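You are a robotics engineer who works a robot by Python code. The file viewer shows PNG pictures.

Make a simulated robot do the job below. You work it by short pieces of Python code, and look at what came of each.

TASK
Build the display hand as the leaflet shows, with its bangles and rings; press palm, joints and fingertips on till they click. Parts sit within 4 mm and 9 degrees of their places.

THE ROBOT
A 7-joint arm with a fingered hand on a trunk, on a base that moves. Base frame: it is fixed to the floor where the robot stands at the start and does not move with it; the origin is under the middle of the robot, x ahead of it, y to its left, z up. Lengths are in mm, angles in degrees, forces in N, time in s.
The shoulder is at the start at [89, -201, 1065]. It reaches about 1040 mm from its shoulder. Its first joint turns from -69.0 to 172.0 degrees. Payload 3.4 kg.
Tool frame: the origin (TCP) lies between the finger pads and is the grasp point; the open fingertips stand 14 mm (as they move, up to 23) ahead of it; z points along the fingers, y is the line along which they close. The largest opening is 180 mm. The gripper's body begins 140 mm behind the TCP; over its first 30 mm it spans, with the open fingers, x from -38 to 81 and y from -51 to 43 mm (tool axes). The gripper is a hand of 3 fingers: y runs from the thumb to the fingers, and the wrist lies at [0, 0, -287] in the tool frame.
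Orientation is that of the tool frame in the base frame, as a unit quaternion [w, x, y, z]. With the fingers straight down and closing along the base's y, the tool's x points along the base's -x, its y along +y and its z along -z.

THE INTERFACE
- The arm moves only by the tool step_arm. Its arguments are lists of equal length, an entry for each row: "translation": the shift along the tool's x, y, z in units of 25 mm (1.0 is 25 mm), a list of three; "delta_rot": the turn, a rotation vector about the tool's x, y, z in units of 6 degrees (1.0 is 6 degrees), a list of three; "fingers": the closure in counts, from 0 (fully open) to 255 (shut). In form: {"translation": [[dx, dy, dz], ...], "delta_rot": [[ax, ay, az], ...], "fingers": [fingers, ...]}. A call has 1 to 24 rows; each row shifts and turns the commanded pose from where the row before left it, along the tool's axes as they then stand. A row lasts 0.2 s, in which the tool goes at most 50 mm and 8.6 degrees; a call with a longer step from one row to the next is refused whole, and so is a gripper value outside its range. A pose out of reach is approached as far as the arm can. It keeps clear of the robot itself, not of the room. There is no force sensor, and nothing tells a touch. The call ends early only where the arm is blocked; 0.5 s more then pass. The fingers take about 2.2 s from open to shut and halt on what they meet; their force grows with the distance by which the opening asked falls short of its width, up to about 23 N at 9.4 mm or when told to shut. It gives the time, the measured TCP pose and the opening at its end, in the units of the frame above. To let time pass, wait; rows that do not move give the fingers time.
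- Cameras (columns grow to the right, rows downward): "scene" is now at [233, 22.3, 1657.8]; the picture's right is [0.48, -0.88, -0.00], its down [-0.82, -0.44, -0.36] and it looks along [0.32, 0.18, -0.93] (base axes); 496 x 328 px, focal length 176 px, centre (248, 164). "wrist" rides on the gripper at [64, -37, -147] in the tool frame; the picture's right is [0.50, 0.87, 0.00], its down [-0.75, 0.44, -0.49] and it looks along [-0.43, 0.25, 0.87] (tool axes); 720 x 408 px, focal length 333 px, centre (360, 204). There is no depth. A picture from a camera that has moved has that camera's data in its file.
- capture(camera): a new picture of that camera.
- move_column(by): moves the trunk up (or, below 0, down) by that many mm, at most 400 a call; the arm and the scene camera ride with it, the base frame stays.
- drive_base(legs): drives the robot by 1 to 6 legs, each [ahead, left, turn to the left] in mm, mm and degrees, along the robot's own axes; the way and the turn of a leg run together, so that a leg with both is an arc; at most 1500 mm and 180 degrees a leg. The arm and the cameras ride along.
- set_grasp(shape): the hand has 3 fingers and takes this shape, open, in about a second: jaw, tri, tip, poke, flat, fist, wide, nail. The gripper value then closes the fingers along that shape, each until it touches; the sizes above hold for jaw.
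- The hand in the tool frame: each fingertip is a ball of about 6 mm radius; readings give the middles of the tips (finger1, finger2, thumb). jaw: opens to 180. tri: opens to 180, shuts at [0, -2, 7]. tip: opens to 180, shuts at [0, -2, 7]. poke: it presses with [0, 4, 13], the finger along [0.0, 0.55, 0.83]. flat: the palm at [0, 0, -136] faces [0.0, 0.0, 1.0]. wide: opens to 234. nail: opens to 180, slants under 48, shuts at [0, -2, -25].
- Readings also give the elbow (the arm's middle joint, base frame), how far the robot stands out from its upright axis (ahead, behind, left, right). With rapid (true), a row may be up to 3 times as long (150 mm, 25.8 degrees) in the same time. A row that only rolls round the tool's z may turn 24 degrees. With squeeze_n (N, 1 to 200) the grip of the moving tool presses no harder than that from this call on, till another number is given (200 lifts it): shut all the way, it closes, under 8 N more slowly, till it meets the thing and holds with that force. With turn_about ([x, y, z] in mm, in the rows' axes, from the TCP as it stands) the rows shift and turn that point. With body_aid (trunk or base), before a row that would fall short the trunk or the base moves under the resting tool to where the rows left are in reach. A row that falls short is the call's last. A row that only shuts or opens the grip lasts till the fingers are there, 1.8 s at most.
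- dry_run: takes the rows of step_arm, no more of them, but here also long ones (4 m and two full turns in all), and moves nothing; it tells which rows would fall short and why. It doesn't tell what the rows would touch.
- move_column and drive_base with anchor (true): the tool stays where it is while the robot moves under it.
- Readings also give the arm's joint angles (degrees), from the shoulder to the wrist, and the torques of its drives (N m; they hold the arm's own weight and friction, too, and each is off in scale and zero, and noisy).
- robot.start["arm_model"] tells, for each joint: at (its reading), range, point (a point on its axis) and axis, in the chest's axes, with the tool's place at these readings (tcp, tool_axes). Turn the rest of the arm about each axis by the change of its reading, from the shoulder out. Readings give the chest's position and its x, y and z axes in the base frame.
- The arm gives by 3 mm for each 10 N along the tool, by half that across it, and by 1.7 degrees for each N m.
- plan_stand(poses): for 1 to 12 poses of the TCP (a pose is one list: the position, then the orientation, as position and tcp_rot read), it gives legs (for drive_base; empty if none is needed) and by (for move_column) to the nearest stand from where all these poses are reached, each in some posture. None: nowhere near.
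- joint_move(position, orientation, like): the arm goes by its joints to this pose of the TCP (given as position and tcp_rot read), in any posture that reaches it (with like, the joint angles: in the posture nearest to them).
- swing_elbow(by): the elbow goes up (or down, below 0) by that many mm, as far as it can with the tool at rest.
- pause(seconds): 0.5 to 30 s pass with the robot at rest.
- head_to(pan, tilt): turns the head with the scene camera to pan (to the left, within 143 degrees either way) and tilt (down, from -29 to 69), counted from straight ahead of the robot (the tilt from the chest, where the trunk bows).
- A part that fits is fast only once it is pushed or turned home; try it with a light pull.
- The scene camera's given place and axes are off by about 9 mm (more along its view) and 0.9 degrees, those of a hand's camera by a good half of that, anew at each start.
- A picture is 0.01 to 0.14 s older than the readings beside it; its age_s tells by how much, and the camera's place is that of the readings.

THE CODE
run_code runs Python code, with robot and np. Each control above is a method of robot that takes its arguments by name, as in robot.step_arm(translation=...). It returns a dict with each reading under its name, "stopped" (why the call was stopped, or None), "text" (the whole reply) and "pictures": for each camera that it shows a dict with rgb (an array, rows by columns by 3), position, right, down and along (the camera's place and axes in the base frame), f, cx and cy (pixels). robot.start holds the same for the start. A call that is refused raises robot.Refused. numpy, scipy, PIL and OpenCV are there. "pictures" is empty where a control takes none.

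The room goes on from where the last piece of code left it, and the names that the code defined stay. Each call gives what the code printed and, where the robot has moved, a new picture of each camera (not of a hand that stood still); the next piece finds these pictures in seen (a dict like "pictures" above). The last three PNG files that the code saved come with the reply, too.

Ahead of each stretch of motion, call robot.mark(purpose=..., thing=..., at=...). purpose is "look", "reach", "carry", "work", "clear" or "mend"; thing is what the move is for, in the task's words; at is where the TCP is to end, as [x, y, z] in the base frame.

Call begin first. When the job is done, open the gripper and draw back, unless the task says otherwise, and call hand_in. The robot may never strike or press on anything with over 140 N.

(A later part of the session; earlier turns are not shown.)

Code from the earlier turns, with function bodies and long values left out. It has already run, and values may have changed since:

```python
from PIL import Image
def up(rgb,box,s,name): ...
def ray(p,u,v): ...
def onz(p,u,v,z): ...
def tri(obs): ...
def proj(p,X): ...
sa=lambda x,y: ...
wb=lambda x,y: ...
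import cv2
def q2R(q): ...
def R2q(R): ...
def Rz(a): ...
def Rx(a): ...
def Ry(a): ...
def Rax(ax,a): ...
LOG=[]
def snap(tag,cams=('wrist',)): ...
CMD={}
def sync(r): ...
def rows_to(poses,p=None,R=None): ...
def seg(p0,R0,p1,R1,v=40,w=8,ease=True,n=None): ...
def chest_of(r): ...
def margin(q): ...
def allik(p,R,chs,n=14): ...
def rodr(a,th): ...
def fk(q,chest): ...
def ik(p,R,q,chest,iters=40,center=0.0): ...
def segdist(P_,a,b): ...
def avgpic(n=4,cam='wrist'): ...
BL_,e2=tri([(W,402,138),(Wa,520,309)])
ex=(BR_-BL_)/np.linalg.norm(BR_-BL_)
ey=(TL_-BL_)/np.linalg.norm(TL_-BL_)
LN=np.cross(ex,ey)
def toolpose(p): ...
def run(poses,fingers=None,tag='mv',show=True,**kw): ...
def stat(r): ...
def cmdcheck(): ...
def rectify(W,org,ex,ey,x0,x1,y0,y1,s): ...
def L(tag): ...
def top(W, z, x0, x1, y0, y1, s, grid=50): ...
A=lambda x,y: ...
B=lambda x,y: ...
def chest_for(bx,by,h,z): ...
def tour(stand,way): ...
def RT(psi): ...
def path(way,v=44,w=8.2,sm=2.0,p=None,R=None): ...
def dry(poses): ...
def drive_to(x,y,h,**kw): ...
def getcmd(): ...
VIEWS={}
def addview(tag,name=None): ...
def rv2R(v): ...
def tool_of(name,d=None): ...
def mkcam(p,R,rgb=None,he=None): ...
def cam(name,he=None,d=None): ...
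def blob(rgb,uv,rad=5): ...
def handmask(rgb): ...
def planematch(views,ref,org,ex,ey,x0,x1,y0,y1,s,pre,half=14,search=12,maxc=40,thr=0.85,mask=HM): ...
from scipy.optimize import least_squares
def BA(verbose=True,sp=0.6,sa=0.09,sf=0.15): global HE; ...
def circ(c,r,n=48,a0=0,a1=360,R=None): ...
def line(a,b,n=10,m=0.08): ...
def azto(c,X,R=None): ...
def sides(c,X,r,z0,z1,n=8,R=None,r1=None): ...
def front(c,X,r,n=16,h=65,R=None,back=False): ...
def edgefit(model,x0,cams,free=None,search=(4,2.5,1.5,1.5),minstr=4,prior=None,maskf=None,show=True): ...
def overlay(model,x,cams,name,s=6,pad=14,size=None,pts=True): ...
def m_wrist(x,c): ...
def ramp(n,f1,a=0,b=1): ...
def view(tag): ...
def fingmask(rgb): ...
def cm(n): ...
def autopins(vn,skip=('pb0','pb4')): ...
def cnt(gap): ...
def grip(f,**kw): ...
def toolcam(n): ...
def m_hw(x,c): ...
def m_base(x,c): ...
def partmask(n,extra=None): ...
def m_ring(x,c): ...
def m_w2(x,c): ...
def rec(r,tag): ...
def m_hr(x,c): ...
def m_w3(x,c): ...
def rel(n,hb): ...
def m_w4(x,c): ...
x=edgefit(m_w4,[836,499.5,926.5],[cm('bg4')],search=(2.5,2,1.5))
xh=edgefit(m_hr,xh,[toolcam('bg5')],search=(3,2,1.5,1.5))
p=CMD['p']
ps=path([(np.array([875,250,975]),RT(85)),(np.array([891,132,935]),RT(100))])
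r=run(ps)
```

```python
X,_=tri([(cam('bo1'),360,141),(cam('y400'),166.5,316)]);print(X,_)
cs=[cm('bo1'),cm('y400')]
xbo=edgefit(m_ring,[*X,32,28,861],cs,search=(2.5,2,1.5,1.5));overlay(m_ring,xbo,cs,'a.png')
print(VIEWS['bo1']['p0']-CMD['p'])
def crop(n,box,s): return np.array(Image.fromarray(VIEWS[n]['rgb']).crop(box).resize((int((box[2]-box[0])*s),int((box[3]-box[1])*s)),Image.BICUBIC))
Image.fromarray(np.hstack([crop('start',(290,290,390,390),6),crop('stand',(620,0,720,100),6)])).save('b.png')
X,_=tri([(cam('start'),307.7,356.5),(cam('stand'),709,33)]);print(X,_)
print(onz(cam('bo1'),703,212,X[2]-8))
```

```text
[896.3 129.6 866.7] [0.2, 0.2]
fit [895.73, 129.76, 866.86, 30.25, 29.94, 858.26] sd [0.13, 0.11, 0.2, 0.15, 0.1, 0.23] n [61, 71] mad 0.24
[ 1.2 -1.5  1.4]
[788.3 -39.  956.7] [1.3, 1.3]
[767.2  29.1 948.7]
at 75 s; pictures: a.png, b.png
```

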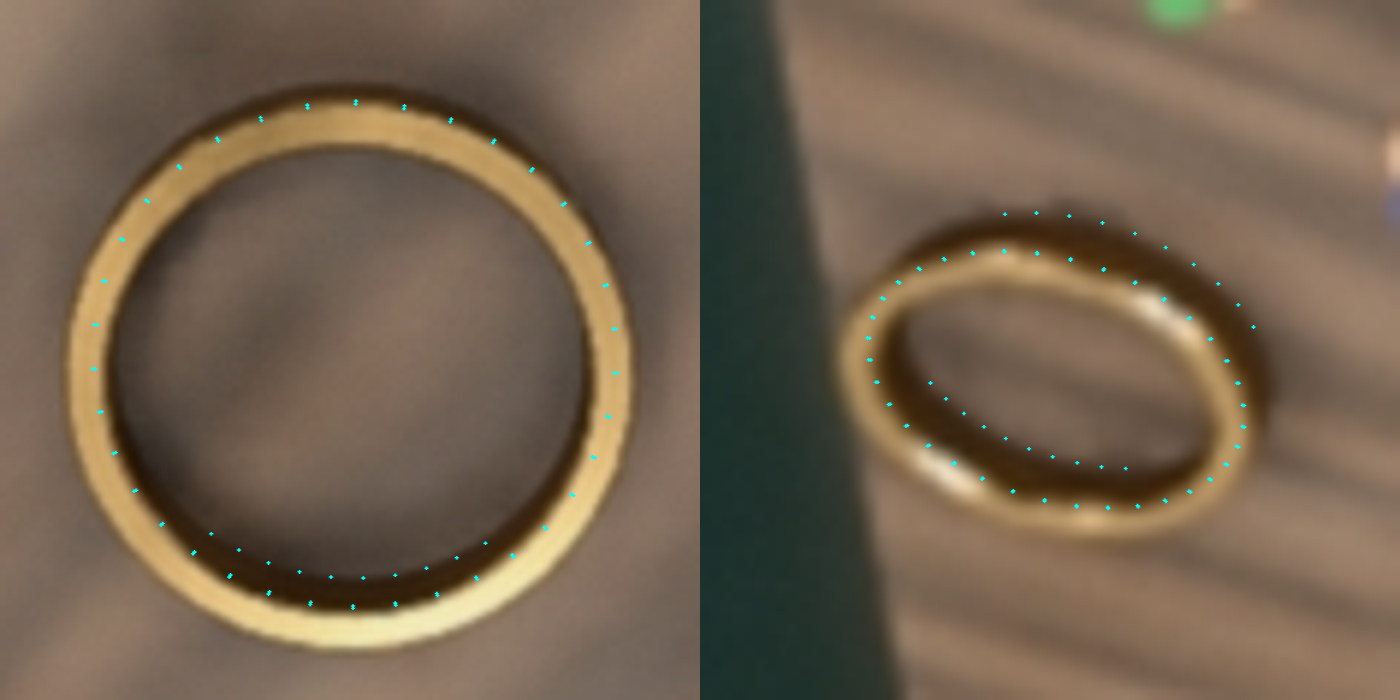

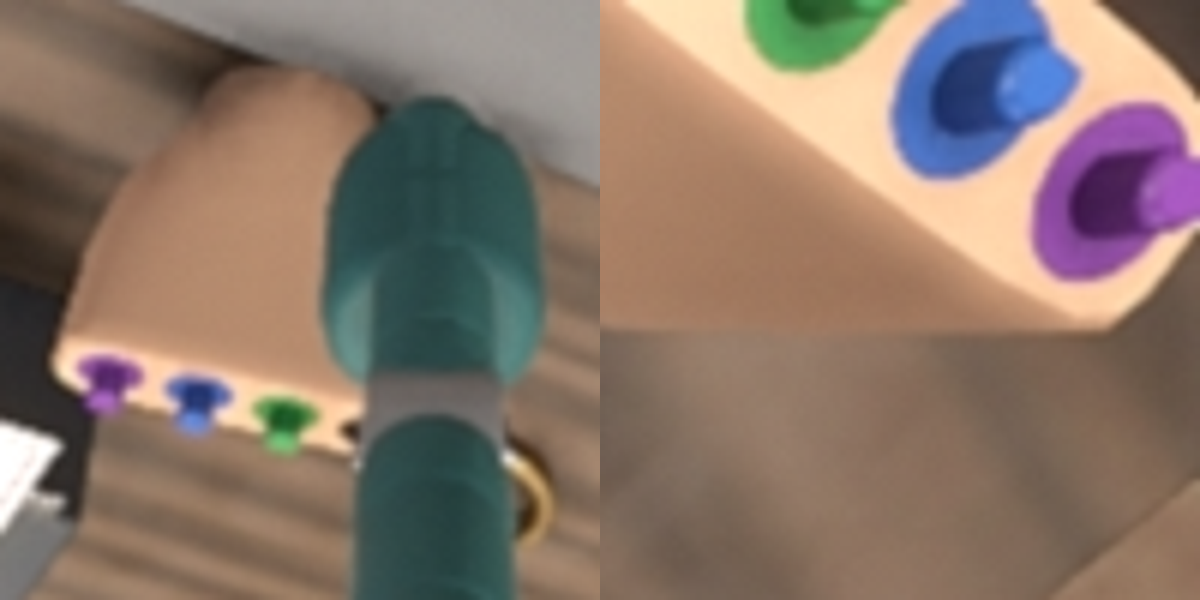

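```python
xbo=edgefit(m_ring,[895.3,130.8,868,32.3,27.8,861],[cm('bo1')],free=[0,1,3,4,5],search=(1.5,1.5,1.5));overlay(m_ring,xbo,[cm('bo1')],'a.png')
assert abs(xbo[3]-32.3)<1 and abs(xbo[4]-27.8)<1
t=np.r_[xbo[:2],0]-Rz(100)@[0,1.3,0]+[-.3,.5,0]
ps=path([(t+[0,0,888],RT(100),24),(t+[0,0,875],RT(100),8)])
r=run(ps,cnt(78));print(r['fingertips'],r['joint torques'],L('bo1')['tq'])
c=view('bo2');print(VIEWS['bo2']['p0']-CMD['p'])
RING=(xbo[3],xbo[4])
x=edgefit(m_ring,xbo,[cm('bo2')],free=[0,1,2,5],search=(2,1.5,1.5));overlay(m_ring,x,[cm('bo2')],'b.png',pad=40)
```

```text
fit [894.65, 131.93, 868.0, 32.43, 28.34, 856.55] sd [0.06, 0.06, 0.06, 0.06, 0.38] n [82] mad 0.11
t 77.7 pos [894.2, 132.0, 876.0] err [-1.4 -0.7  1. ] ang [0.1 0.1 0.1] gap 78.1 q [64.7, 79.7, -89.8, 36.4, -71.9, 71.4, -9.4] chest [61.6, 402.4, 1316.3]
[[38.7, 23.8, 6.8], [-39.5, 22.8, 7.9], [0.3, -46.0, 6.8]] [10.56, 17.19, 7.03, -3.04, 0.74, -0.08, 0.13] [8.78, 13.95, 7.66, -1.82, 0.77, -0.14, 0.14]
[-1.3 -0.8  1. ]
Traceback (most recent call last):
  File "code65", line 9, in <module>
    x=edgefit(m_ring,xbo,[cm('bo2')],free=[0,1,2,5],search=(2,1.5,1.5));overlay(m_ring,x,[cm('bo2')],'b.png',pad=40)
  File "code43", line 48, in edgefit
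    so=least_squares(f,x[free],loss='cauchy',f_scale=0.35 if S<2 else 0.8,diff_step=None);x[free]=so.x
  File "code43", line 44, in f
    r=[(((proj(c,pts(xx,c)[0])-m[0])*m[1]).sum(1)*m[3])[m[2]] for c,m in zip(cams,M)]
          ~~~~~~~~~~~~~~~~~~~~^~~~~
ValueError: operands could not be broadcast together with shapes (92,2) (82,2)
at 78 s; pictures: scene, wrist, a.png
```

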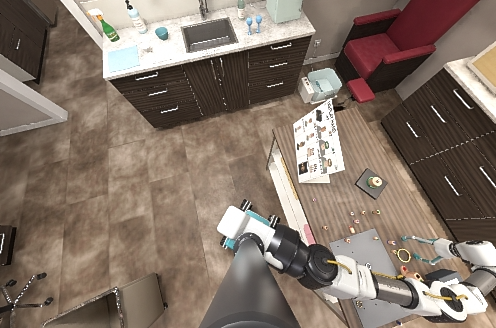

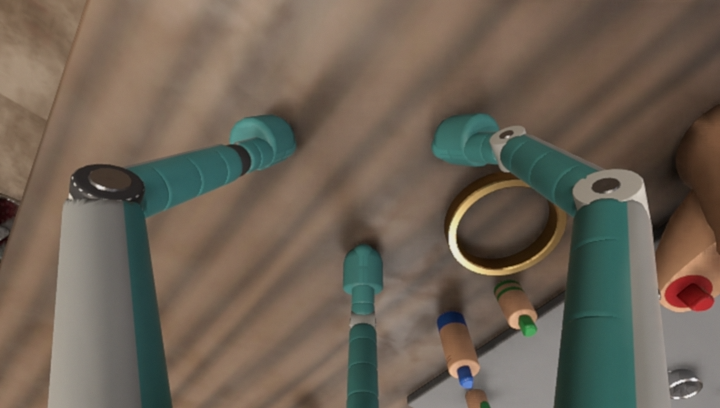

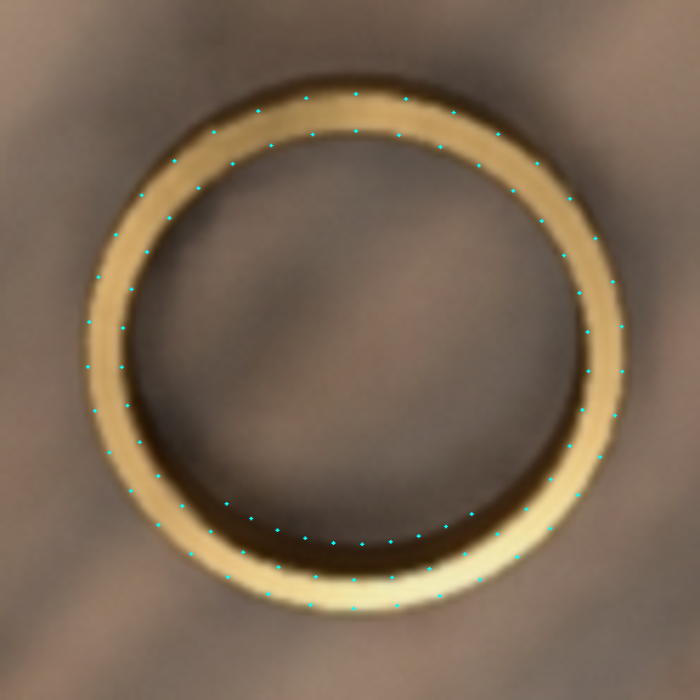

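```python
def m_ring(x,c):
    X=np.array([x[0],x[1],0.])
    return [circ(X+[0,0,x[2]],x[3],36),circ(X+[0,0,x[2]],x[4],36),front(c,X+[0,0,x[5]+.4],x[4],10,35,back=True)]+([front(c,X+[0,0,x[5]+.4],x[3],10,45)] if c.get('near') else [])
c={**cm('bo2'),'near':1}
X=onz(c,508,228,868);print(X)
x=edgefit(m_ring,[X[0],X[1],868,32.4,28.3,861],[c],free=[0,1,2,5],search=(3,2,1.5));overlay(m_ring,x,[c],'a.png',pad=50)
for nm,a,b in [('Gm peg',(490,261),(529,328)),('Bb peg',(441,303),(466,380))]:
    print(nm,tri([(cam('bo1'),*a),(cam('bo2'),*b)]))
print(tri([(cam('bo1'),490,261),(cam('y400'),178,280)]),tri([(cam('bo1'),441,303),(cam('y400'),201,299)]))
for l in LOG[-6:]: print(l['tag'],l['p'],l['gap'],l['q'])
print(len(ps),[np.round(p,1).tolist() for p,R in ps])
```

```text
[814.5  99.6 868. ]
fit [814.24, 101.37, 869.08, 32.4, 28.3, 857.85] sd [0.21, 0.1, 0.26, 0.28] n [72] mad 0.13
Gm peg (array([771.5, 130.1, 894.2]), [0.0, 0.0])
Bb peg (array([778.4, 175.4, 906.3]), [0.1, 0.1])
(array([770. , 130. , 892.6]), [0.7, 0.7]) (array([777.3, 175. , 905.1]), [1.0, 1.0])
mv [836.9 497.8 975. ] 89.3 [83.7, 59.4, -86.0, 55.9, -91.9, 86.3, 71.3]
bg6 [836.9 497.8 975. ] 89.3 [83.7, 59.4, -86.0, 55.9, -91.9, 86.3, 71.3]
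mv [891.8 130.3 936.5] 89.4 [70.4, 84.2, -84.3, 42.5, -80.7, 78.3, -6.0]
bo1 [891.8 130.3 936.5] 89.4 [70.4, 84.2, -84.3, 42.5, -80.7, 78.3, -6.0]
mv [894.2 132.  876. ] 78.1 [64.7, 79.7, -89.8, 36.4, -71.9, 71.4, -9.4]
bo2 [894.2 132.  876. ] 78.1 [64.7, 79.7, -89.8, 36.4, -71.9, 71.4, -9.4]
6 [[891.5, 132.1, 929.6], [893.1, 132.3, 914.0], [894.8, 132.5, 894.8], [895.6, 132.7, 882.3], [895.6, 132.7, 876.8], [895.6, 132.7, 875.0]]
at 78 s; pictures: a.png
```

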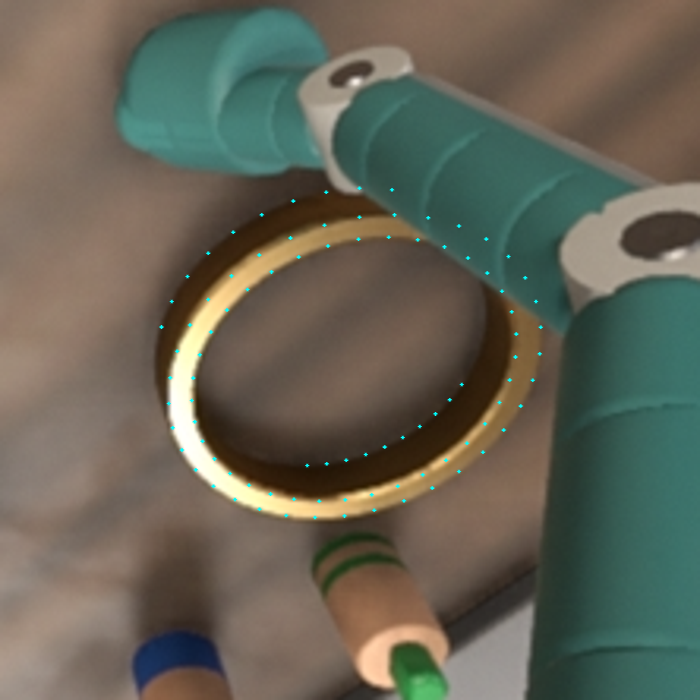

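```python
def radial(n,uv,az,off=0):
    c=toolcam(n);o,d=ray(c,*uv);e=np.array([np.cos(np.radians(az)),np.sin(np.radians(az)),0]);nn=np.cross([0,0,1],e)
    sg=np.sign(o@nn);X=o+d*((sg*off-o@nn)/(d@nn));return round(X@e,1),round(X[2],1)
for n,pts in [('w2',[((322,152),0),((298,158),0),((274,175),0),((225,188),0),((146,186),10),((140,300),0),((135,400),0)]),('bo2',[((294,141),0),((265,142),0),((241,158),0),((195,178),0),((106,180),10),((102,300),0),((98,400),0)]),('stand',[((180,92),0),((158,90),0),((157,117),0),((130,150),0),((87,178),10),((90,300),0),((95,400),0)])]:
    print(n,VIEWS[n]['gap'],[radial(n,uv,270,o) for uv,o in pts])
print([radial('w2',uv,150,o) for uv,o in [((478,146),8),((572,189),10)]],[radial('bo2',uv,150,o) for uv,o in [((506,135),8),((606,185),10)]])
print(tri([(cam('bo2'),694,296),(cam('stand'),548,8)]))
Image.fromarray(np.vstack([crop('w2',(90,110,370,250),5),crop('w2',(380,110,660,250),5)])).save('a.png')
```

```text
w2 47.4 [(np.float64(26.2), np.float64(-21.5)), (np.float64(36.4), np.float64(0.5)), (np.float64(42.2), np.float64(26.7)), (np.float64(54.0), np.float64(50.5)), (np.float64(66.3), np.float64(79.1)), (np.float64(53.1), np.float64(100.8)), (np.float64(43.8), np.float64(118.5))]
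bo2 78.1 [(np.float64(41.9), np.float64(-16.4)), (np.float64(53.0), np.float64(1.7)), (np.float64(56.5), np.float64(26.3)), (np.float64(63.3), np.float64(52.6)), (np.float64(72.9), np.float64(82.9)), (np.float64(58.7), np.float64(103.6)), (np.float64(48.7), np.float64(119.9))]
stand 179.9 [(np.float64(95.5), np.float64(-4.0)), (np.float64(100.5), np.float64(5.0)), (np.float64(89.2), np.float64(26.9)), (np.float64(83.0), np.float64(53.8)), (np.float64(75.7), np.float64(84.8)), (np.float64(60.3), np.float64(104.5)), (np.float64(49.0), np.float64(120.0))]
[(np.float64(54.7), np.float64(28.4)), (np.float64(64.0), np.float64(77.4))] [(np.float64(64.8), np.float64(30.6)), (np.float64(69.7), np.float64(81.0))]
(array([742.5,  50.8, 907.6]), [9.1, 9.1])
at 78 s; pictures: a.png
```

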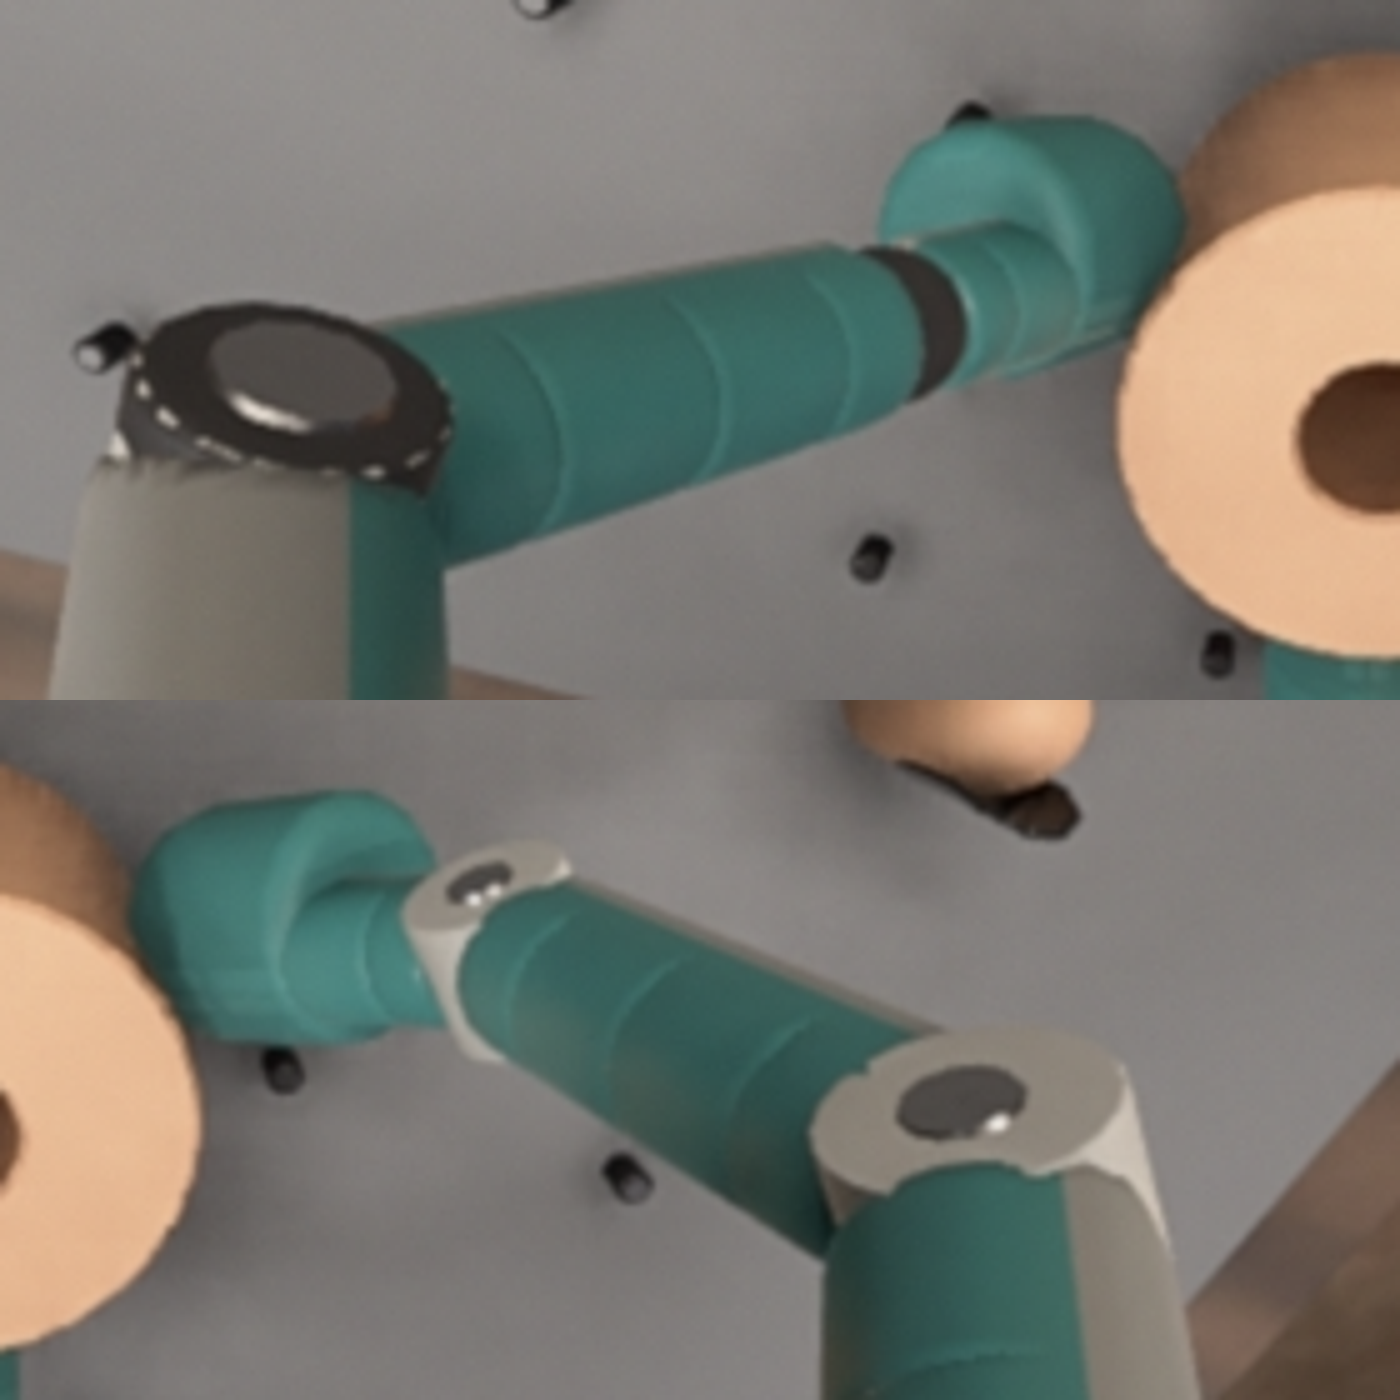

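```python
OBST={'Gm':[(771,130,9,899)],'Bb':[(778,175,9.5,911)],'Gb':[(772,335,9.5,915)],'Km':[(708,347,9,899)],'Bm':[(638,360,9,899)],'Pb':[(646,314,9,902)],'Rb':[(555,245,10,912)],'Kb':[(465,337,9,911)],'Pm':[(465,490,9,893)],
'Gt':[(708,215,9,897)],'Kt':[(633,-55,9,897)],'Bt':[(640,-150,9,892)],'Pt':[(432,137,9,888)],'Rt':[(610,280,10,882),(610,298,10,882)],
'palm':[(788-7*i,-39+22.7*i,17,958) for i in range(4)]+[(757,58,14,915)],'cal':[(x,y,25,990) for x in (900,940) for y in (-110,-70,-30,-5)],'hand':[(835.6,499.3,27,927),(835.6,499.3,8,945)]}
def fspheres(gap):
    rt=gap/2+5;S=[(rt+2,-8,5),(rt+8,1,11.5),(rt+14,15,8),(rt+20,28,9)];kr=60+0.15*min(gap,110)
    S+=[(rt+20+(kr-rt-20)*s,28+52*s,9+3*s) for s in(.25,.5,.75,1)]+[(kr-6*k,80+20*k,13) for k in(1,2,3)]
    out=[[r*np.cos(np.radians(a)),r*np.sin(np.radians(a)),-z,rad] for a in(30,150,270) for r,z,rad in S]
    out+=[[64,-37,-155,25],[0,0,-190,55],[0,0,-240,50],[0,0,-290,55]]
    return np.array(out)
def clear(poses,gap,skip=(),extra=None):
    S=fspheres(gap)
    if extra is not None:S=np.vstack([S,extra])
    best={}
    for j,(p,R) in enumerate(poses):
        X=p+S[:,:3]@R.T
        for k,cyl in OBST.items():
            if k in skip:continue
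            for x,y,r,z in cyl:
                dr=np.hypot(X[:,0]-x,X[:,1]-y)-r;dz=X[:,2]-z
                d=(np.where((dr>0)&(dz>0),np.hypot(dr,dz),np.maximum(dr,dz))-S[:,3]).min()
                if k not in best or d<best[k][0]:best[k]=(round(float(d),1),j)
        # leaflet
        a=(X-BL_)@ex;b=(X-BL_)@ey;n=(X-BL_)@LN
        d=(np.sqrt(np.maximum(0,np.maximum(-a,a-415))**2+np.maximum(0,b-296)**2+n**2)-S[:,3]).min()
        if 'leaf' not in best or d<best['leaf'][0]:best['leaf']=(round(float(d),1),j)
    return sorted([(v,k) for k,v in best.items()])[:3]
def dense(ps,k=4):
    out=[];p,R=CMD['p'],CMD['R']
    for p1,R1 in ps: out+=seg(p,R,p1,R1,n=k);p,R=p1,R1
    return out
for psi in (24,29,34,39,44): print(psi,clear([(np.array([814.2,101.4,z]),RT(psi)) for z in (875,890,910)],84))
p=CMD['p']
ps=path([(p+[0,0,25],RT(95)),(np.array([868,122,940]),RT(52)),(np.array([815,101,935]),RT(34))]);print(dry(ps+[(np.array([815,101,875]),RT(34))]),clear(dense(ps),84))
```

```text
24 [((5.1, 1), 'Gm'), ((23.7, 0), 'palm'), ((32.1, 2), 'cal')]
29 [((9.6, 1), 'Gm'), ((18.9, 0), 'palm'), ((29.3, 0), 'cal')]
34 [((14.0, 1), 'Gm'), ((14.1, 0), 'palm'), ((27.6, 0), 'cal')]
39 [((9.4, 0), 'palm'), ((18.3, 0), 'Gm'), ((27.1, 2), 'cal')]
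44 [((4.7, 0), 'palm'), ((22.6, 0), 'Gm'), ((27.7, 2), 'cal')]
every row is in reach [((21.4, 43), 'palm'), ((27.8, 37), 'cal'), ((31.5, 39), 'Gm')]
at 78 s; pictures: scene, wrist
```

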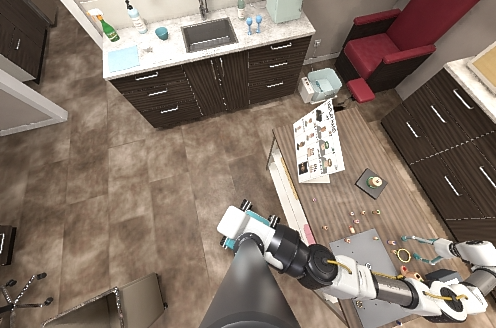

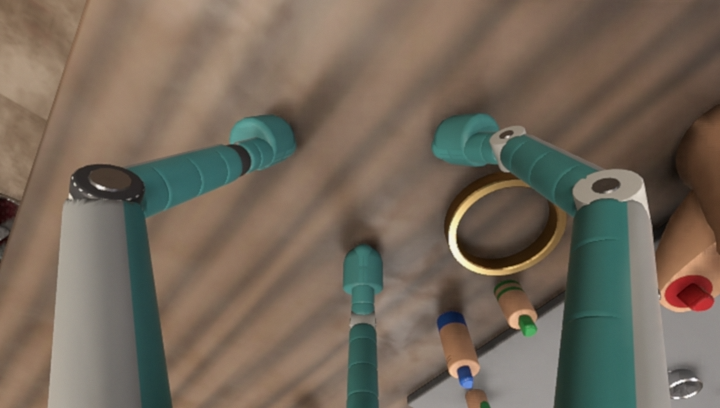

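```python
robot.mark(purpose='mend',thing='gold bangle',at=[814,101,875])
r=run(ps,cnt(86));print(r['elbow']);c=view('bo3')
X=onz(c,360,141,869)
x=edgefit(m_ring,[814.2,101.4,869,32.4,28.3,859],[cm('bo3')],free=[0,1,5],search=(3,1.5,1.5));overlay(m_ring,x,[cm('bo3')],'a.png',pad=50)
xbo=edgefit(m_ring,x,[cm('bo3'),{**cm('bo2'),'near':1}],search=(1.5,1.5))
print(VIEWS['bo3']['p0']-CMD['p'])
```

```text
t 81.4 pos [815.1, 101.6, 933.2] err [ 0.1  0.6 -1.8] ang [-0.2 -0.1  0.3] gap 85.3 q [67.1, 98.6, -87.2, 64.9, -78.3, 72.9, 67.3] chest [62.7, 402.4, 1313.2]
[480.3, 2.4, 1324.7]
fit [813.53, 100.69, 869.0, 32.4, 28.3, 858.82] sd [0.12, 0.14, 0.69] n [53] mad 0.42
fit [813.57, 101.49, 868.31, 32.56, 28.45, 856.98] sd [0.11, 0.08, 0.15, 0.06, 0.07, 0.19] n [56, 64] mad 0.19
[ 0.2  0.2 -0.8]
at 81 s; pictures: scene, wrist, a.png
```

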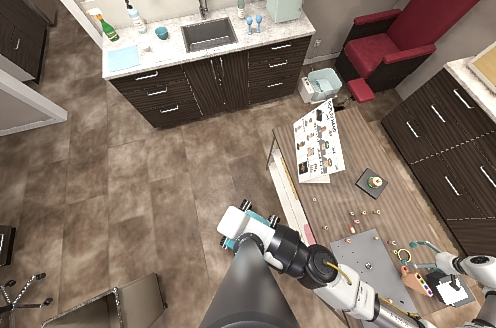

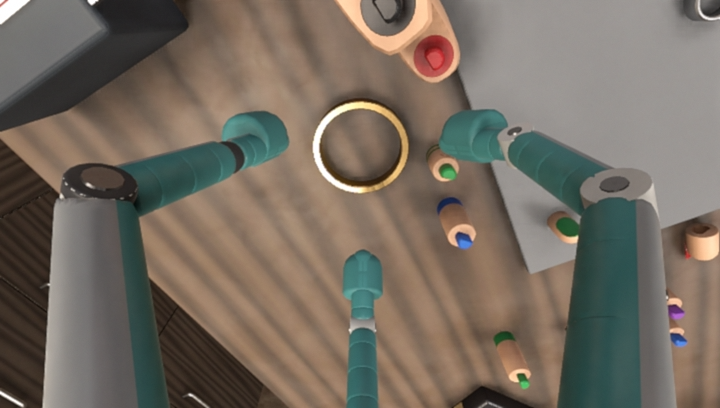

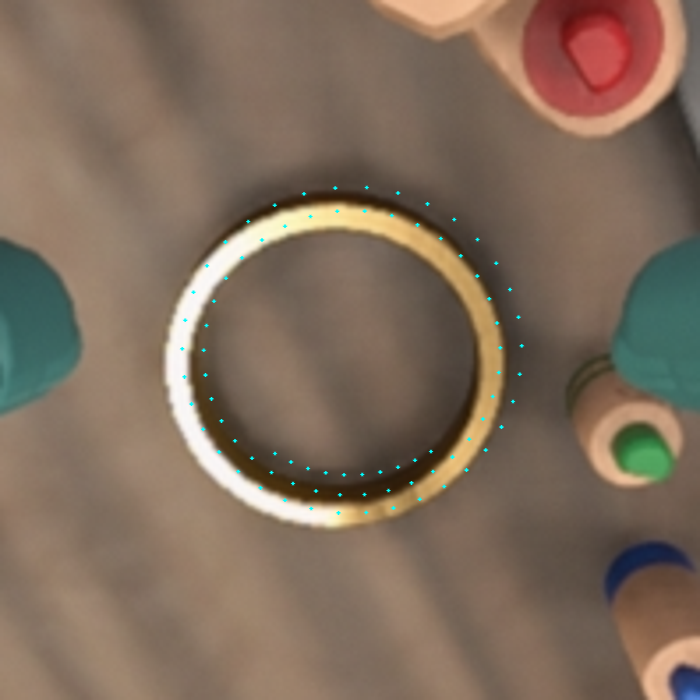

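```python
def coarse(model,x0,cams,ranges):
    """grid search over given params; components may have 3rd entry = 3D direction to the brighter side"""
    import itertools
    idx=list(ranges);best=(-1e9,None)
    ims=[cv2.GaussianBlur(c['rgb'].astype(np.float32),(0,0),0.8) for c in cams]
    for vals in itertools.product(*[ranges[i] for i in idx]):
        x=np.array(x0,float);x[idx]+=vals;sc=0
        for c,im in zip(cams,ims):
            uv,n,pol=geom(model,x,c)
            a=cv2.remap(im,*(uv+n*1.1-.5).astype(np.float32).T[:,None],cv2.INTER_LINEAR)[0];b=cv2.remap(im,*(uv-n*1.1-.5).astype(np.float32).T[:,None],cv2.INTER_LINEAR)[0]
            g=np.linalg.norm(a-b,axis=1)*np.where(pol==0,1,np.sign((a-b).sum(1))*pol)
            sc+=np.tanh(g/40).sum()
        if sc>best[0]:best=(sc,x)
    return best[1]
def geom(model,x,c):
    m=model(x,c);P_=np.vstack([a[0] for a in m]);T_=np.vstack([a[1] for a in m]);B_=np.vstack([a[2] if len(a)>2 else 0*a[0] for a in m])
    uv=proj(c,P_);t=proj(c,P_+T_*.1)-uv;t/=np.linalg.norm(t,axis=1)[:,None]+1e-9;n=np.c_[-t[:,1],t[:,0]]
    return uv,n,np.sign(np.round(((proj(c,P_+B_*.1)-uv)*n).sum(1),9))
def bright(comp,ctr,s=1): return comp[0],comp[1],s*(np.array(ctr,float)-comp[0])/10
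def edgefit(model,x0,cams,free=None,search=(2.5,1.5,1.5),minstr=4,prior=None,show=True):
    x=np.array(x0,float);free=list(range(len(x))) if free is None else list(free)
    pts=lambda x,c:np.vstack([a[0] for a in model(x,c)])
    for S in search:
        M=[]
        for c in cams:
            uv,n,pol=geom(model,x,c);t=np.c_[n[:,1],-n[:,0]]
            s=np.arange(-S-.75,S+.76,.25);im=c['rgb'].astype(np.float32);pr=0
            for o in(-.6,0,.6):
                xy=(uv[:,None]+n[:,None]*s[None,:,None]+t[:,None]*o-.5).astype(np.float32)
                pr=pr+cv2.remap(im,xy[...,0],xy[...,1],cv2.INTER_LANCZOS4,borderMode=cv2.BORDER_REPLICATE)/3
            dd=pr[:,4:]-pr[:,:-4];G=np.linalg.norm(dd,axis=2)*np.where(pol[:,None]==0,1,(np.sign(dd.sum(2))*pol[:,None]>0))
            s=s[2:-2];j=(G[:,1:-1]*np.exp(-(s[1:-1]/(2*S))**2)).argmax(1)+1;i=np.arange(len(j))
            for _ in range(2): j=np.clip(j+(G[i,j+1]>G[i,j])-1*(G[i,j-1]>G[i,j]),1,len(s)-2)
            den=G[i,j-1]-2*G[i,j]+G[i,j+1];ok=(G[i,j]>=G[i,j-1])&(G[i,j]>=G[i,j+1])&(G[i,j]>minstr)&(den<0)
            off=s[j]+.25*np.where(ok,(G[i,j-1]-G[i,j+1])/(2*np.minimum(den,-1e-6)),0)
            ok&=(uv[:,0]>3)&(uv[:,0]<716)&(uv[:,1]>3)&(uv[:,1]<404)
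            mk=c.get('mask')
            if mk is not None: ok&=mk[np.clip(uv[:,1].astype(int),0,407),np.clip(uv[:,0].astype(int),0,719)]==0
            M.append((uv+n*off[:,None],n,ok,np.sqrt(np.clip(G[i,j]/25,0,1))))
        def f(y):
            xx=x.copy();xx[free]=y
            r=[(((proj(c,pts(xx,c))-m[0])*m[1]).sum(1)*m[3])[m[2]] for c,m in zip(cams,M)]
            if prior is not None:r.append(np.array(prior(xx),float))
            r.append((y-np.array(x0,float)[free])*1e-3)
            return np.concatenate(r)
        so=least_squares(f,x[free],loss='cauchy',f_scale=0.35 if S<2 else 0.8);x[free]=so.x
    sd=np.sqrt(np.diag(np.linalg.pinv(so.jac.T@so.jac)))*0.4
    if show:print('fit',np.round(x,2).tolist(),'sd',np.round(sd,2).tolist(),'n',[f'{int(m[2].sum())}/{len(m[2])}' for m in M],'mad %.2f'%np.median(np.abs(so.fun)))
    return x
def overlay(model,x,cams,name,pad=14,size=None,pts=True,N=None):
    ims=[]
    for c in cams:
        uv=proj(c,np.vstack([a[0] for a in model(x,c)]));ctr=(uv.min(0)+uv.max(0))/2;h=size or int(np.ceil((uv.max(0)-uv.min(0)).max()/2+pad))
        x0,y0=int(ctr[0]-h),int(ctr[1]-h);N=N or min(700,1500//len(cams));k=N/(2*h)
        im=np.array(Image.fromarray(c['rgb']).crop((x0,y0,x0+2*h,y0+2*h)).resize((N,N),Image.BICUBIC))
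        if pts:
            for u,v in uv: cv2.circle(im,(int((u-x0)*k*4-2),int((v-y0)*k*4-2)),5,(0,255,255),-1,cv2.LINE_AA,2)
        ims.append(im)
    im=np.hstack(ims)
    if name:Image.fromarray(im).save(name)
    return im
def m_ring(x,c):
    X=np.array([x[0],x[1],x[2]]);return [bright(circ(X,x[3],36),X),bright(circ(X,x[4],36),X,-1)]
G5=np.arange(-6,6.1,1)
for n in('bo2','bo3'):
    x=coarse(m_ring,[814,101,869,32.3,28.2],[cm(n)],{0:G5,1:G5});x=edgefit(m_ring,x,[cm(n)],free=[0,1,3,4])
cs=[cm('bo2'),cm('bo3')];xbo=edgefit(m_ring,x,cs);overlay(m_ring,xbo,cs,'a.png')
```

```text
fit [814.2, 101.45, 869.0, 32.4, 28.16] sd [0.07, 0.08, 0.06, 0.1] n ['53/72'] mad 0.11
fit [817.74, 101.87, 869.0, 32.34, 28.06] sd [0.06, 0.06, 0.06, 0.06] n ['72/72'] mad 0.13
fit [817.75, 101.89, 868.96, 32.33, 28.07] sd [0.06, 0.07, 0.17, 0.07, 0.06] n ['25/72', '72/72'] mad 0.13
at 81 s; pictures: a.png
```

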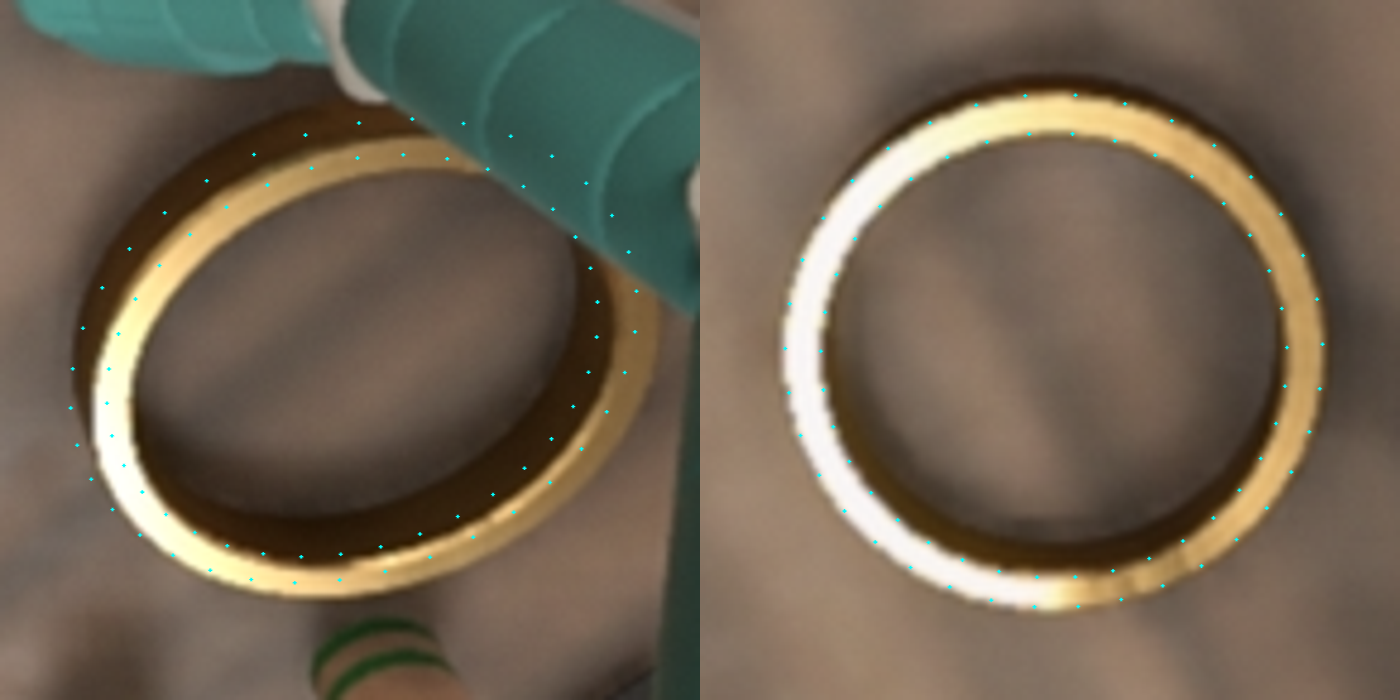

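```python
x=coarse(m_ring,[817,101,872,31.7,27.6],cs,{0:G5/3,1:G5/3,2:G5/3});xbo=edgefit(m_ring,x,cs)
t=np.r_[xbo[:2],0]-Rz(34)@[0,1.3,0]
ps=path([(t+[0,0,895],RT(34),18),(t+[0,0,876],RT(34),8)]);print(clear(ps,86))
r=run(ps);print(r['fingertips']);c=view('bo4')
```

```text
fit [817.14, 100.73, 872.55, 31.75, 27.59] sd [0.05, 0.05, 0.09, 0.05, 0.04] n ['50/72', '72/72'] mad 0.11
[((12.6, 6), 'palm'), ((14.9, 3), 'Gm'), ((23.5, 4), 'cal')]
t 83.1 pos [819.1, 98.4, 876.3] err [ 1.2 -1.3  0.3] ang [-0.2  0.2 -0.3] gap 85.3 q [62.8, 95.0, -92.7, 61.0, -72.5, 64.8, 65.2] chest [62.9, 402.4, 1313.2]
[[42.4, 25.2, 6.8], [-41.6, 24.1, 6.6], [-0.4, -50.5, 6.9]]
at 83 s; pictures: scene, wrist
```

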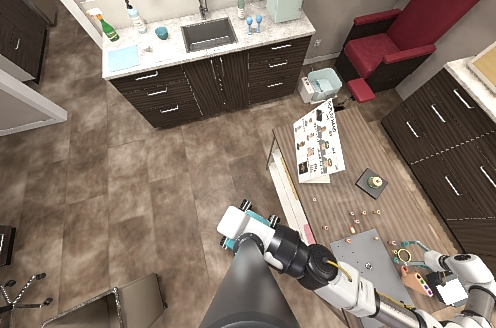

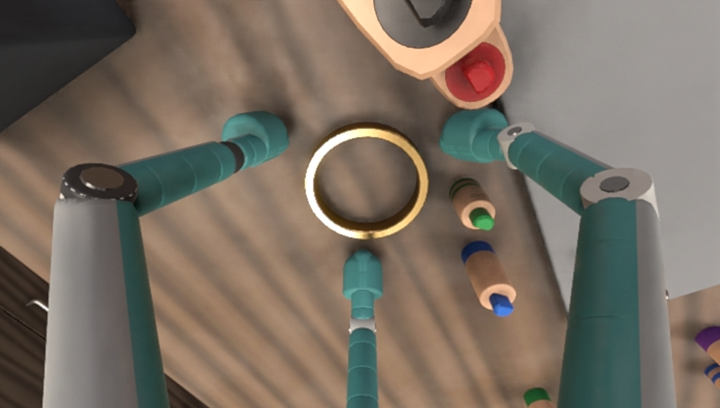

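```python
r=grip(255,squeeze_n=8);c=view('bo5')
def m_hr(x,c):
    R=rv2R([x[3],x[4],0]);X=np.array(x[:3]);return [bright(circ(X,RING[0],36,R=R),X),bright(circ(X,RING[1],36,R=R),X,-1)]
RING=(31.75,27.6)
x=coarse(m_hr,[0,1.3,-3.5,0,0],[toolcam('bo5')],{0:G5/2,1:G5/2,2:G5/2});xh=edgefit(m_hr,x,[toolcam('bo5')])
assert 52<r['finger_gap']<66 and abs(xh[3])<4 and abs(xh[4])<4
robot.mark(purpose='carry',thing='gold bangle',at=[836,499,907])
POST=np.array([836.0,499.4]);p=CMD['p']
t=np.r_[POST,962]-Rz(62)@[xh[0],xh[1],0]
ps=path([(p+[0,0,45],RT(34),20),(np.array([822,150,975]),RT(38)),(t+[0,0,15],RT(62)),(t+[0,0,-14],RT(62),16)]);print(dry(ps),clear(dense(ps),60,extra=[[0,0,8,6]]+[[26*np.cos(a),26*np.sin(a),8,7] for a in np.arange(12)*np.pi/6]))
```

```text
t 84.8 pos [819.3, 98.5, 876.1] err [ 1.4 -1.2  0.1] ang [-0.1  0.1 -0.3] gap 59.7 q [62.8, 94.9, -92.8, 60.9, -72.5, 64.8, 65.2] chest [62.9, 402.5, 1313.2]
tips [[31.2, 17.9, 8.0], [-31.7, 18.3, 7.2], [-0.6, -34.4, 7.0]]
fit [-0.58, 1.3, -4.05, -0.25, -0.85] sd [0.12, 0.08, 0.3, 0.36, 0.41] n ['64/72'] mad 0.09
every row is in reach [((-11.0, 63), 'hand'), ((12.4, 8), 'Gm'), ((14.1, 0), 'palm')]
at 85 s; pictures: scene, wrist
```

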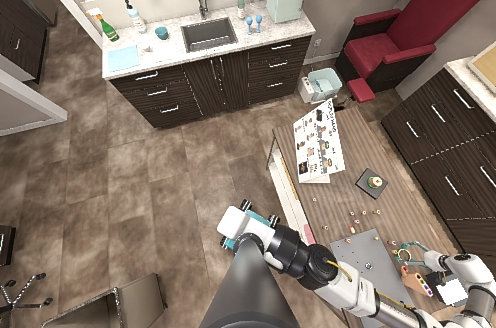

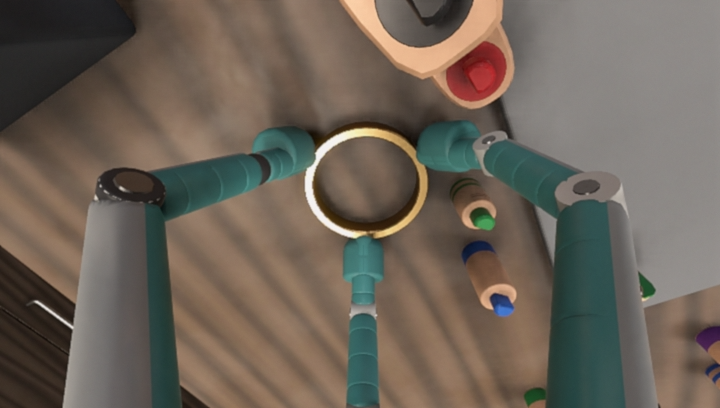

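```python
r=run(ps);print(r['elbow'],r['fingertips']);c=view('bo6')
xh=edgefit(m_hr,xh,[toolcam('bo6')])
def m_w4(x,c):
    X=np.array([x[0],x[1],x[2]]);return [bright(front(c,X,25.95,30,85,back=True),X),bright(circ(X,8.2,10,azto(c,X)[0]-70,azto(c,X)[0]+70),X,-1)]
x=coarse(m_w4,[836,499.5,925.5],[cm('bo6')],{0:G5/2,1:G5/2});x=edgefit(m_w4,x,[cm('bo6')],free=[0,1]);overlay(m_w4,x,[cm('bo6')],'a.png',pad=30)
edgefit(m_w4,x,[cm('bo6')])
print('ring centre',rel('bo6',[xh[0],xh[1],-14]),tool_of('bo6')[0]-CMD['p'])
```

```text
t 89.0 pos [838.9, 500.6, 949.3] err [1.5 1.3 1.3] ang [ 0.1 -0.2 -0.2] gap 59.6 q [80.5, 58.9, -84.4, 55.5, -92.9, 84.2, 71.5] chest [62.1, 405.6, 1312.0]
[595.6, 235.8, 1273.2] [[31.8, 19.7, 7.1], [-31.7, 18.3, 7.2], [-0.6, -34.4, 7.0]]
fit [-0.77, 1.15, -3.16, -1.01, 0.29] sd [0.19, 0.13, 0.48, 0.62, 0.65] n ['63/72'] mad 0.27
fit [835.53, 500.08, 925.5] sd [0.1, 0.09] n ['39/40'] mad 0.20
fit [835.64, 498.98, 927.29] sd [0.11, 0.35, 0.63] n ['40/40'] mad 0.14
ring centre [836.8 499.7 935.6] [0.7 0.5 1.6]
at 89 s; pictures: scene, wrist, a.png
```

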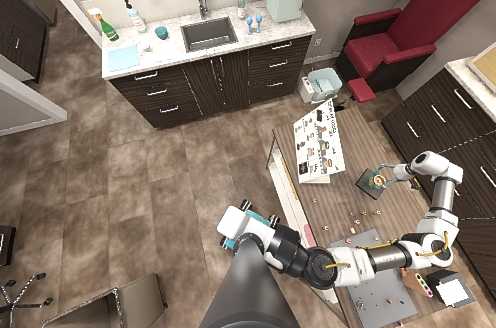

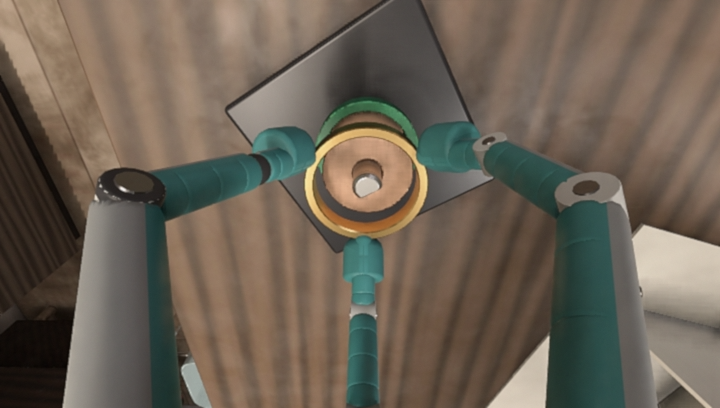

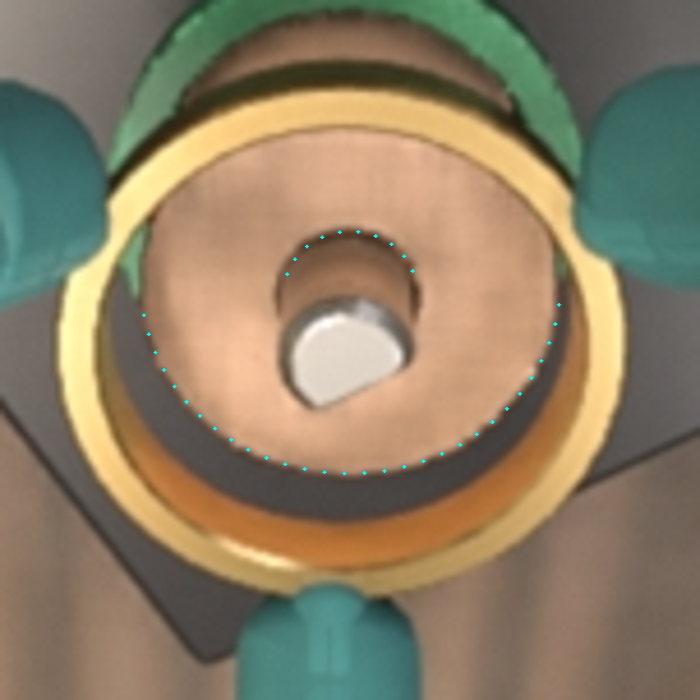

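```python
p=CMD['p']+[-0.9,-0.1,0]
r=run([(np.r_[p[:2],z],RT(62)) for z in (946,943,939,934,926,917,911,908,907)]);print(r['fingertips']);c=view('bo7')
xh=edgefit(m_hr,xh,[toolcam('bo7')]);overlay(m_hr,xh,[toolcam('bo7')],'a.png',pad=30)
```

```text
t 91.1 pos [836.1, 499.3, 910.1] err [-0.4  0.1  3.1] ang [ 0.1 -0.1 -0.2] gap 59.6 q [76.8, 57.9, -84.5, 53.7, -92.6, 80.4, 70.8] chest [62.2, 404.9, 1313.3]
[[31.8, 19.7, 7.1], [-31.7, 18.3, 7.2], [-0.6, -34.4, 7.0]]
fit [-0.62, 1.37, -3.46, -0.63, 1.29] sd [0.14, 0.09, 0.37, 0.52, 0.58] n ['42/72'] mad 0.10
at 91 s; pictures: scene, wrist, a.png
```

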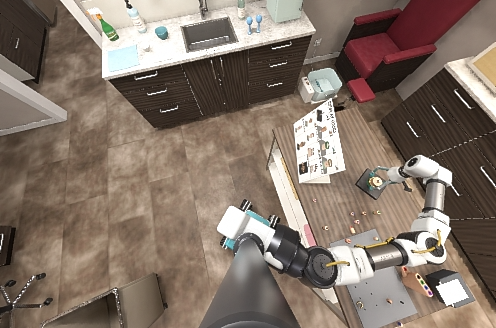

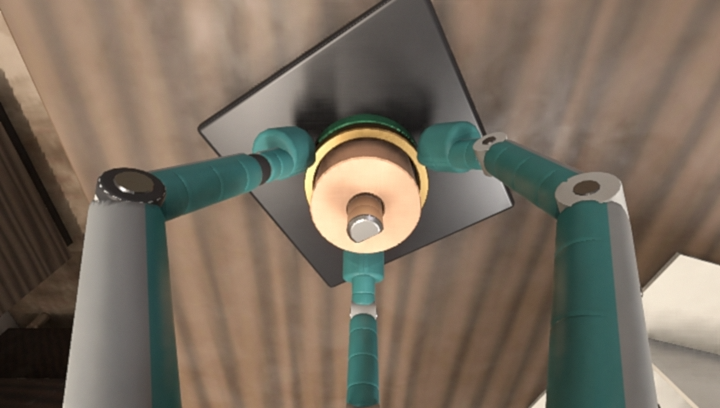

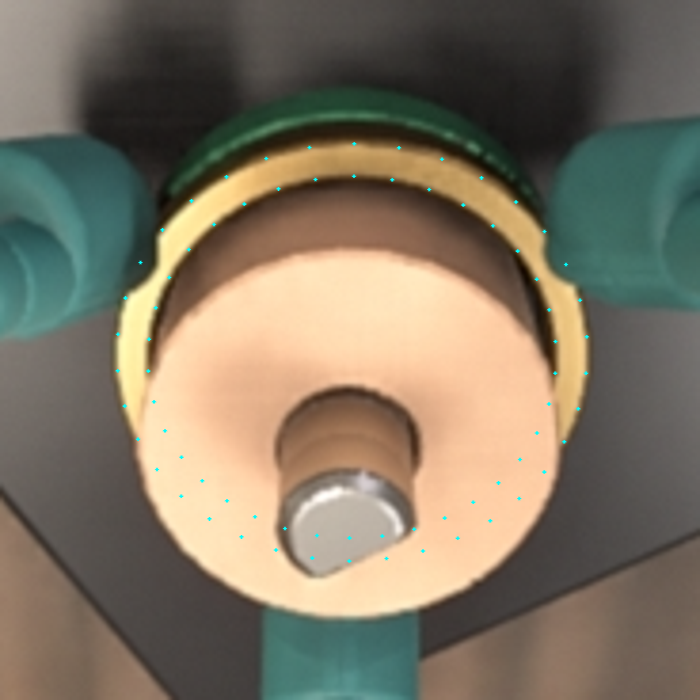

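```python
robot.mark(purpose='clear',thing='gold bangle',at=[836,499,985])
r=grip(cnt(84))
r=run(path([(CMD['p']+[0,0,75],RT(62),30)]));c=view('bo8')
Image.fromarray(np.hstack([crop('bo8',(290,70,440,220),4),crop('bo1',(570,60,720,260),3)])).save('a.png')
Image.fromarray(np.vstack([crop('stand',(480,0,720,70),6),crop('bo3',(280,0,520,90),6)])).save('b.png')
Wl=L('y750')['pics']['wrist']
Image.fromarray(rectify(cam('y750'),BL_,ex,ey,270,400,0,100,10)).save('c.png')
```

```text
t 92.5 pos [837.4, 498.6, 905.6] err [ 0.9 -0.6 -1.4] ang [ 0.1 -0.2 -0.2] gap 83.9 q [76.5, 58.0, -84.5, 54.0, -92.6, 80.1, 70.9] chest [61.1, 405.3, 1312.5]
tips [[42.2, 24.0, 6.8], [-40.6, 23.9, 7.1], [-1.0, -48.1, 6.1]]
t 94.0 pos [837.8, 498.1, 983.1] err [ 1.3 -1.1  1.1] ang [ 0.1 -0.2 -0.2] gap 83.4 q [83.1, 59.8, -83.1, 57.1, -93.8, 87.9, 72.3] chest [61.1, 405.3, 1312.5]
at 94 s; pictures: scene, wrist, a.png, b.png, c.png
```

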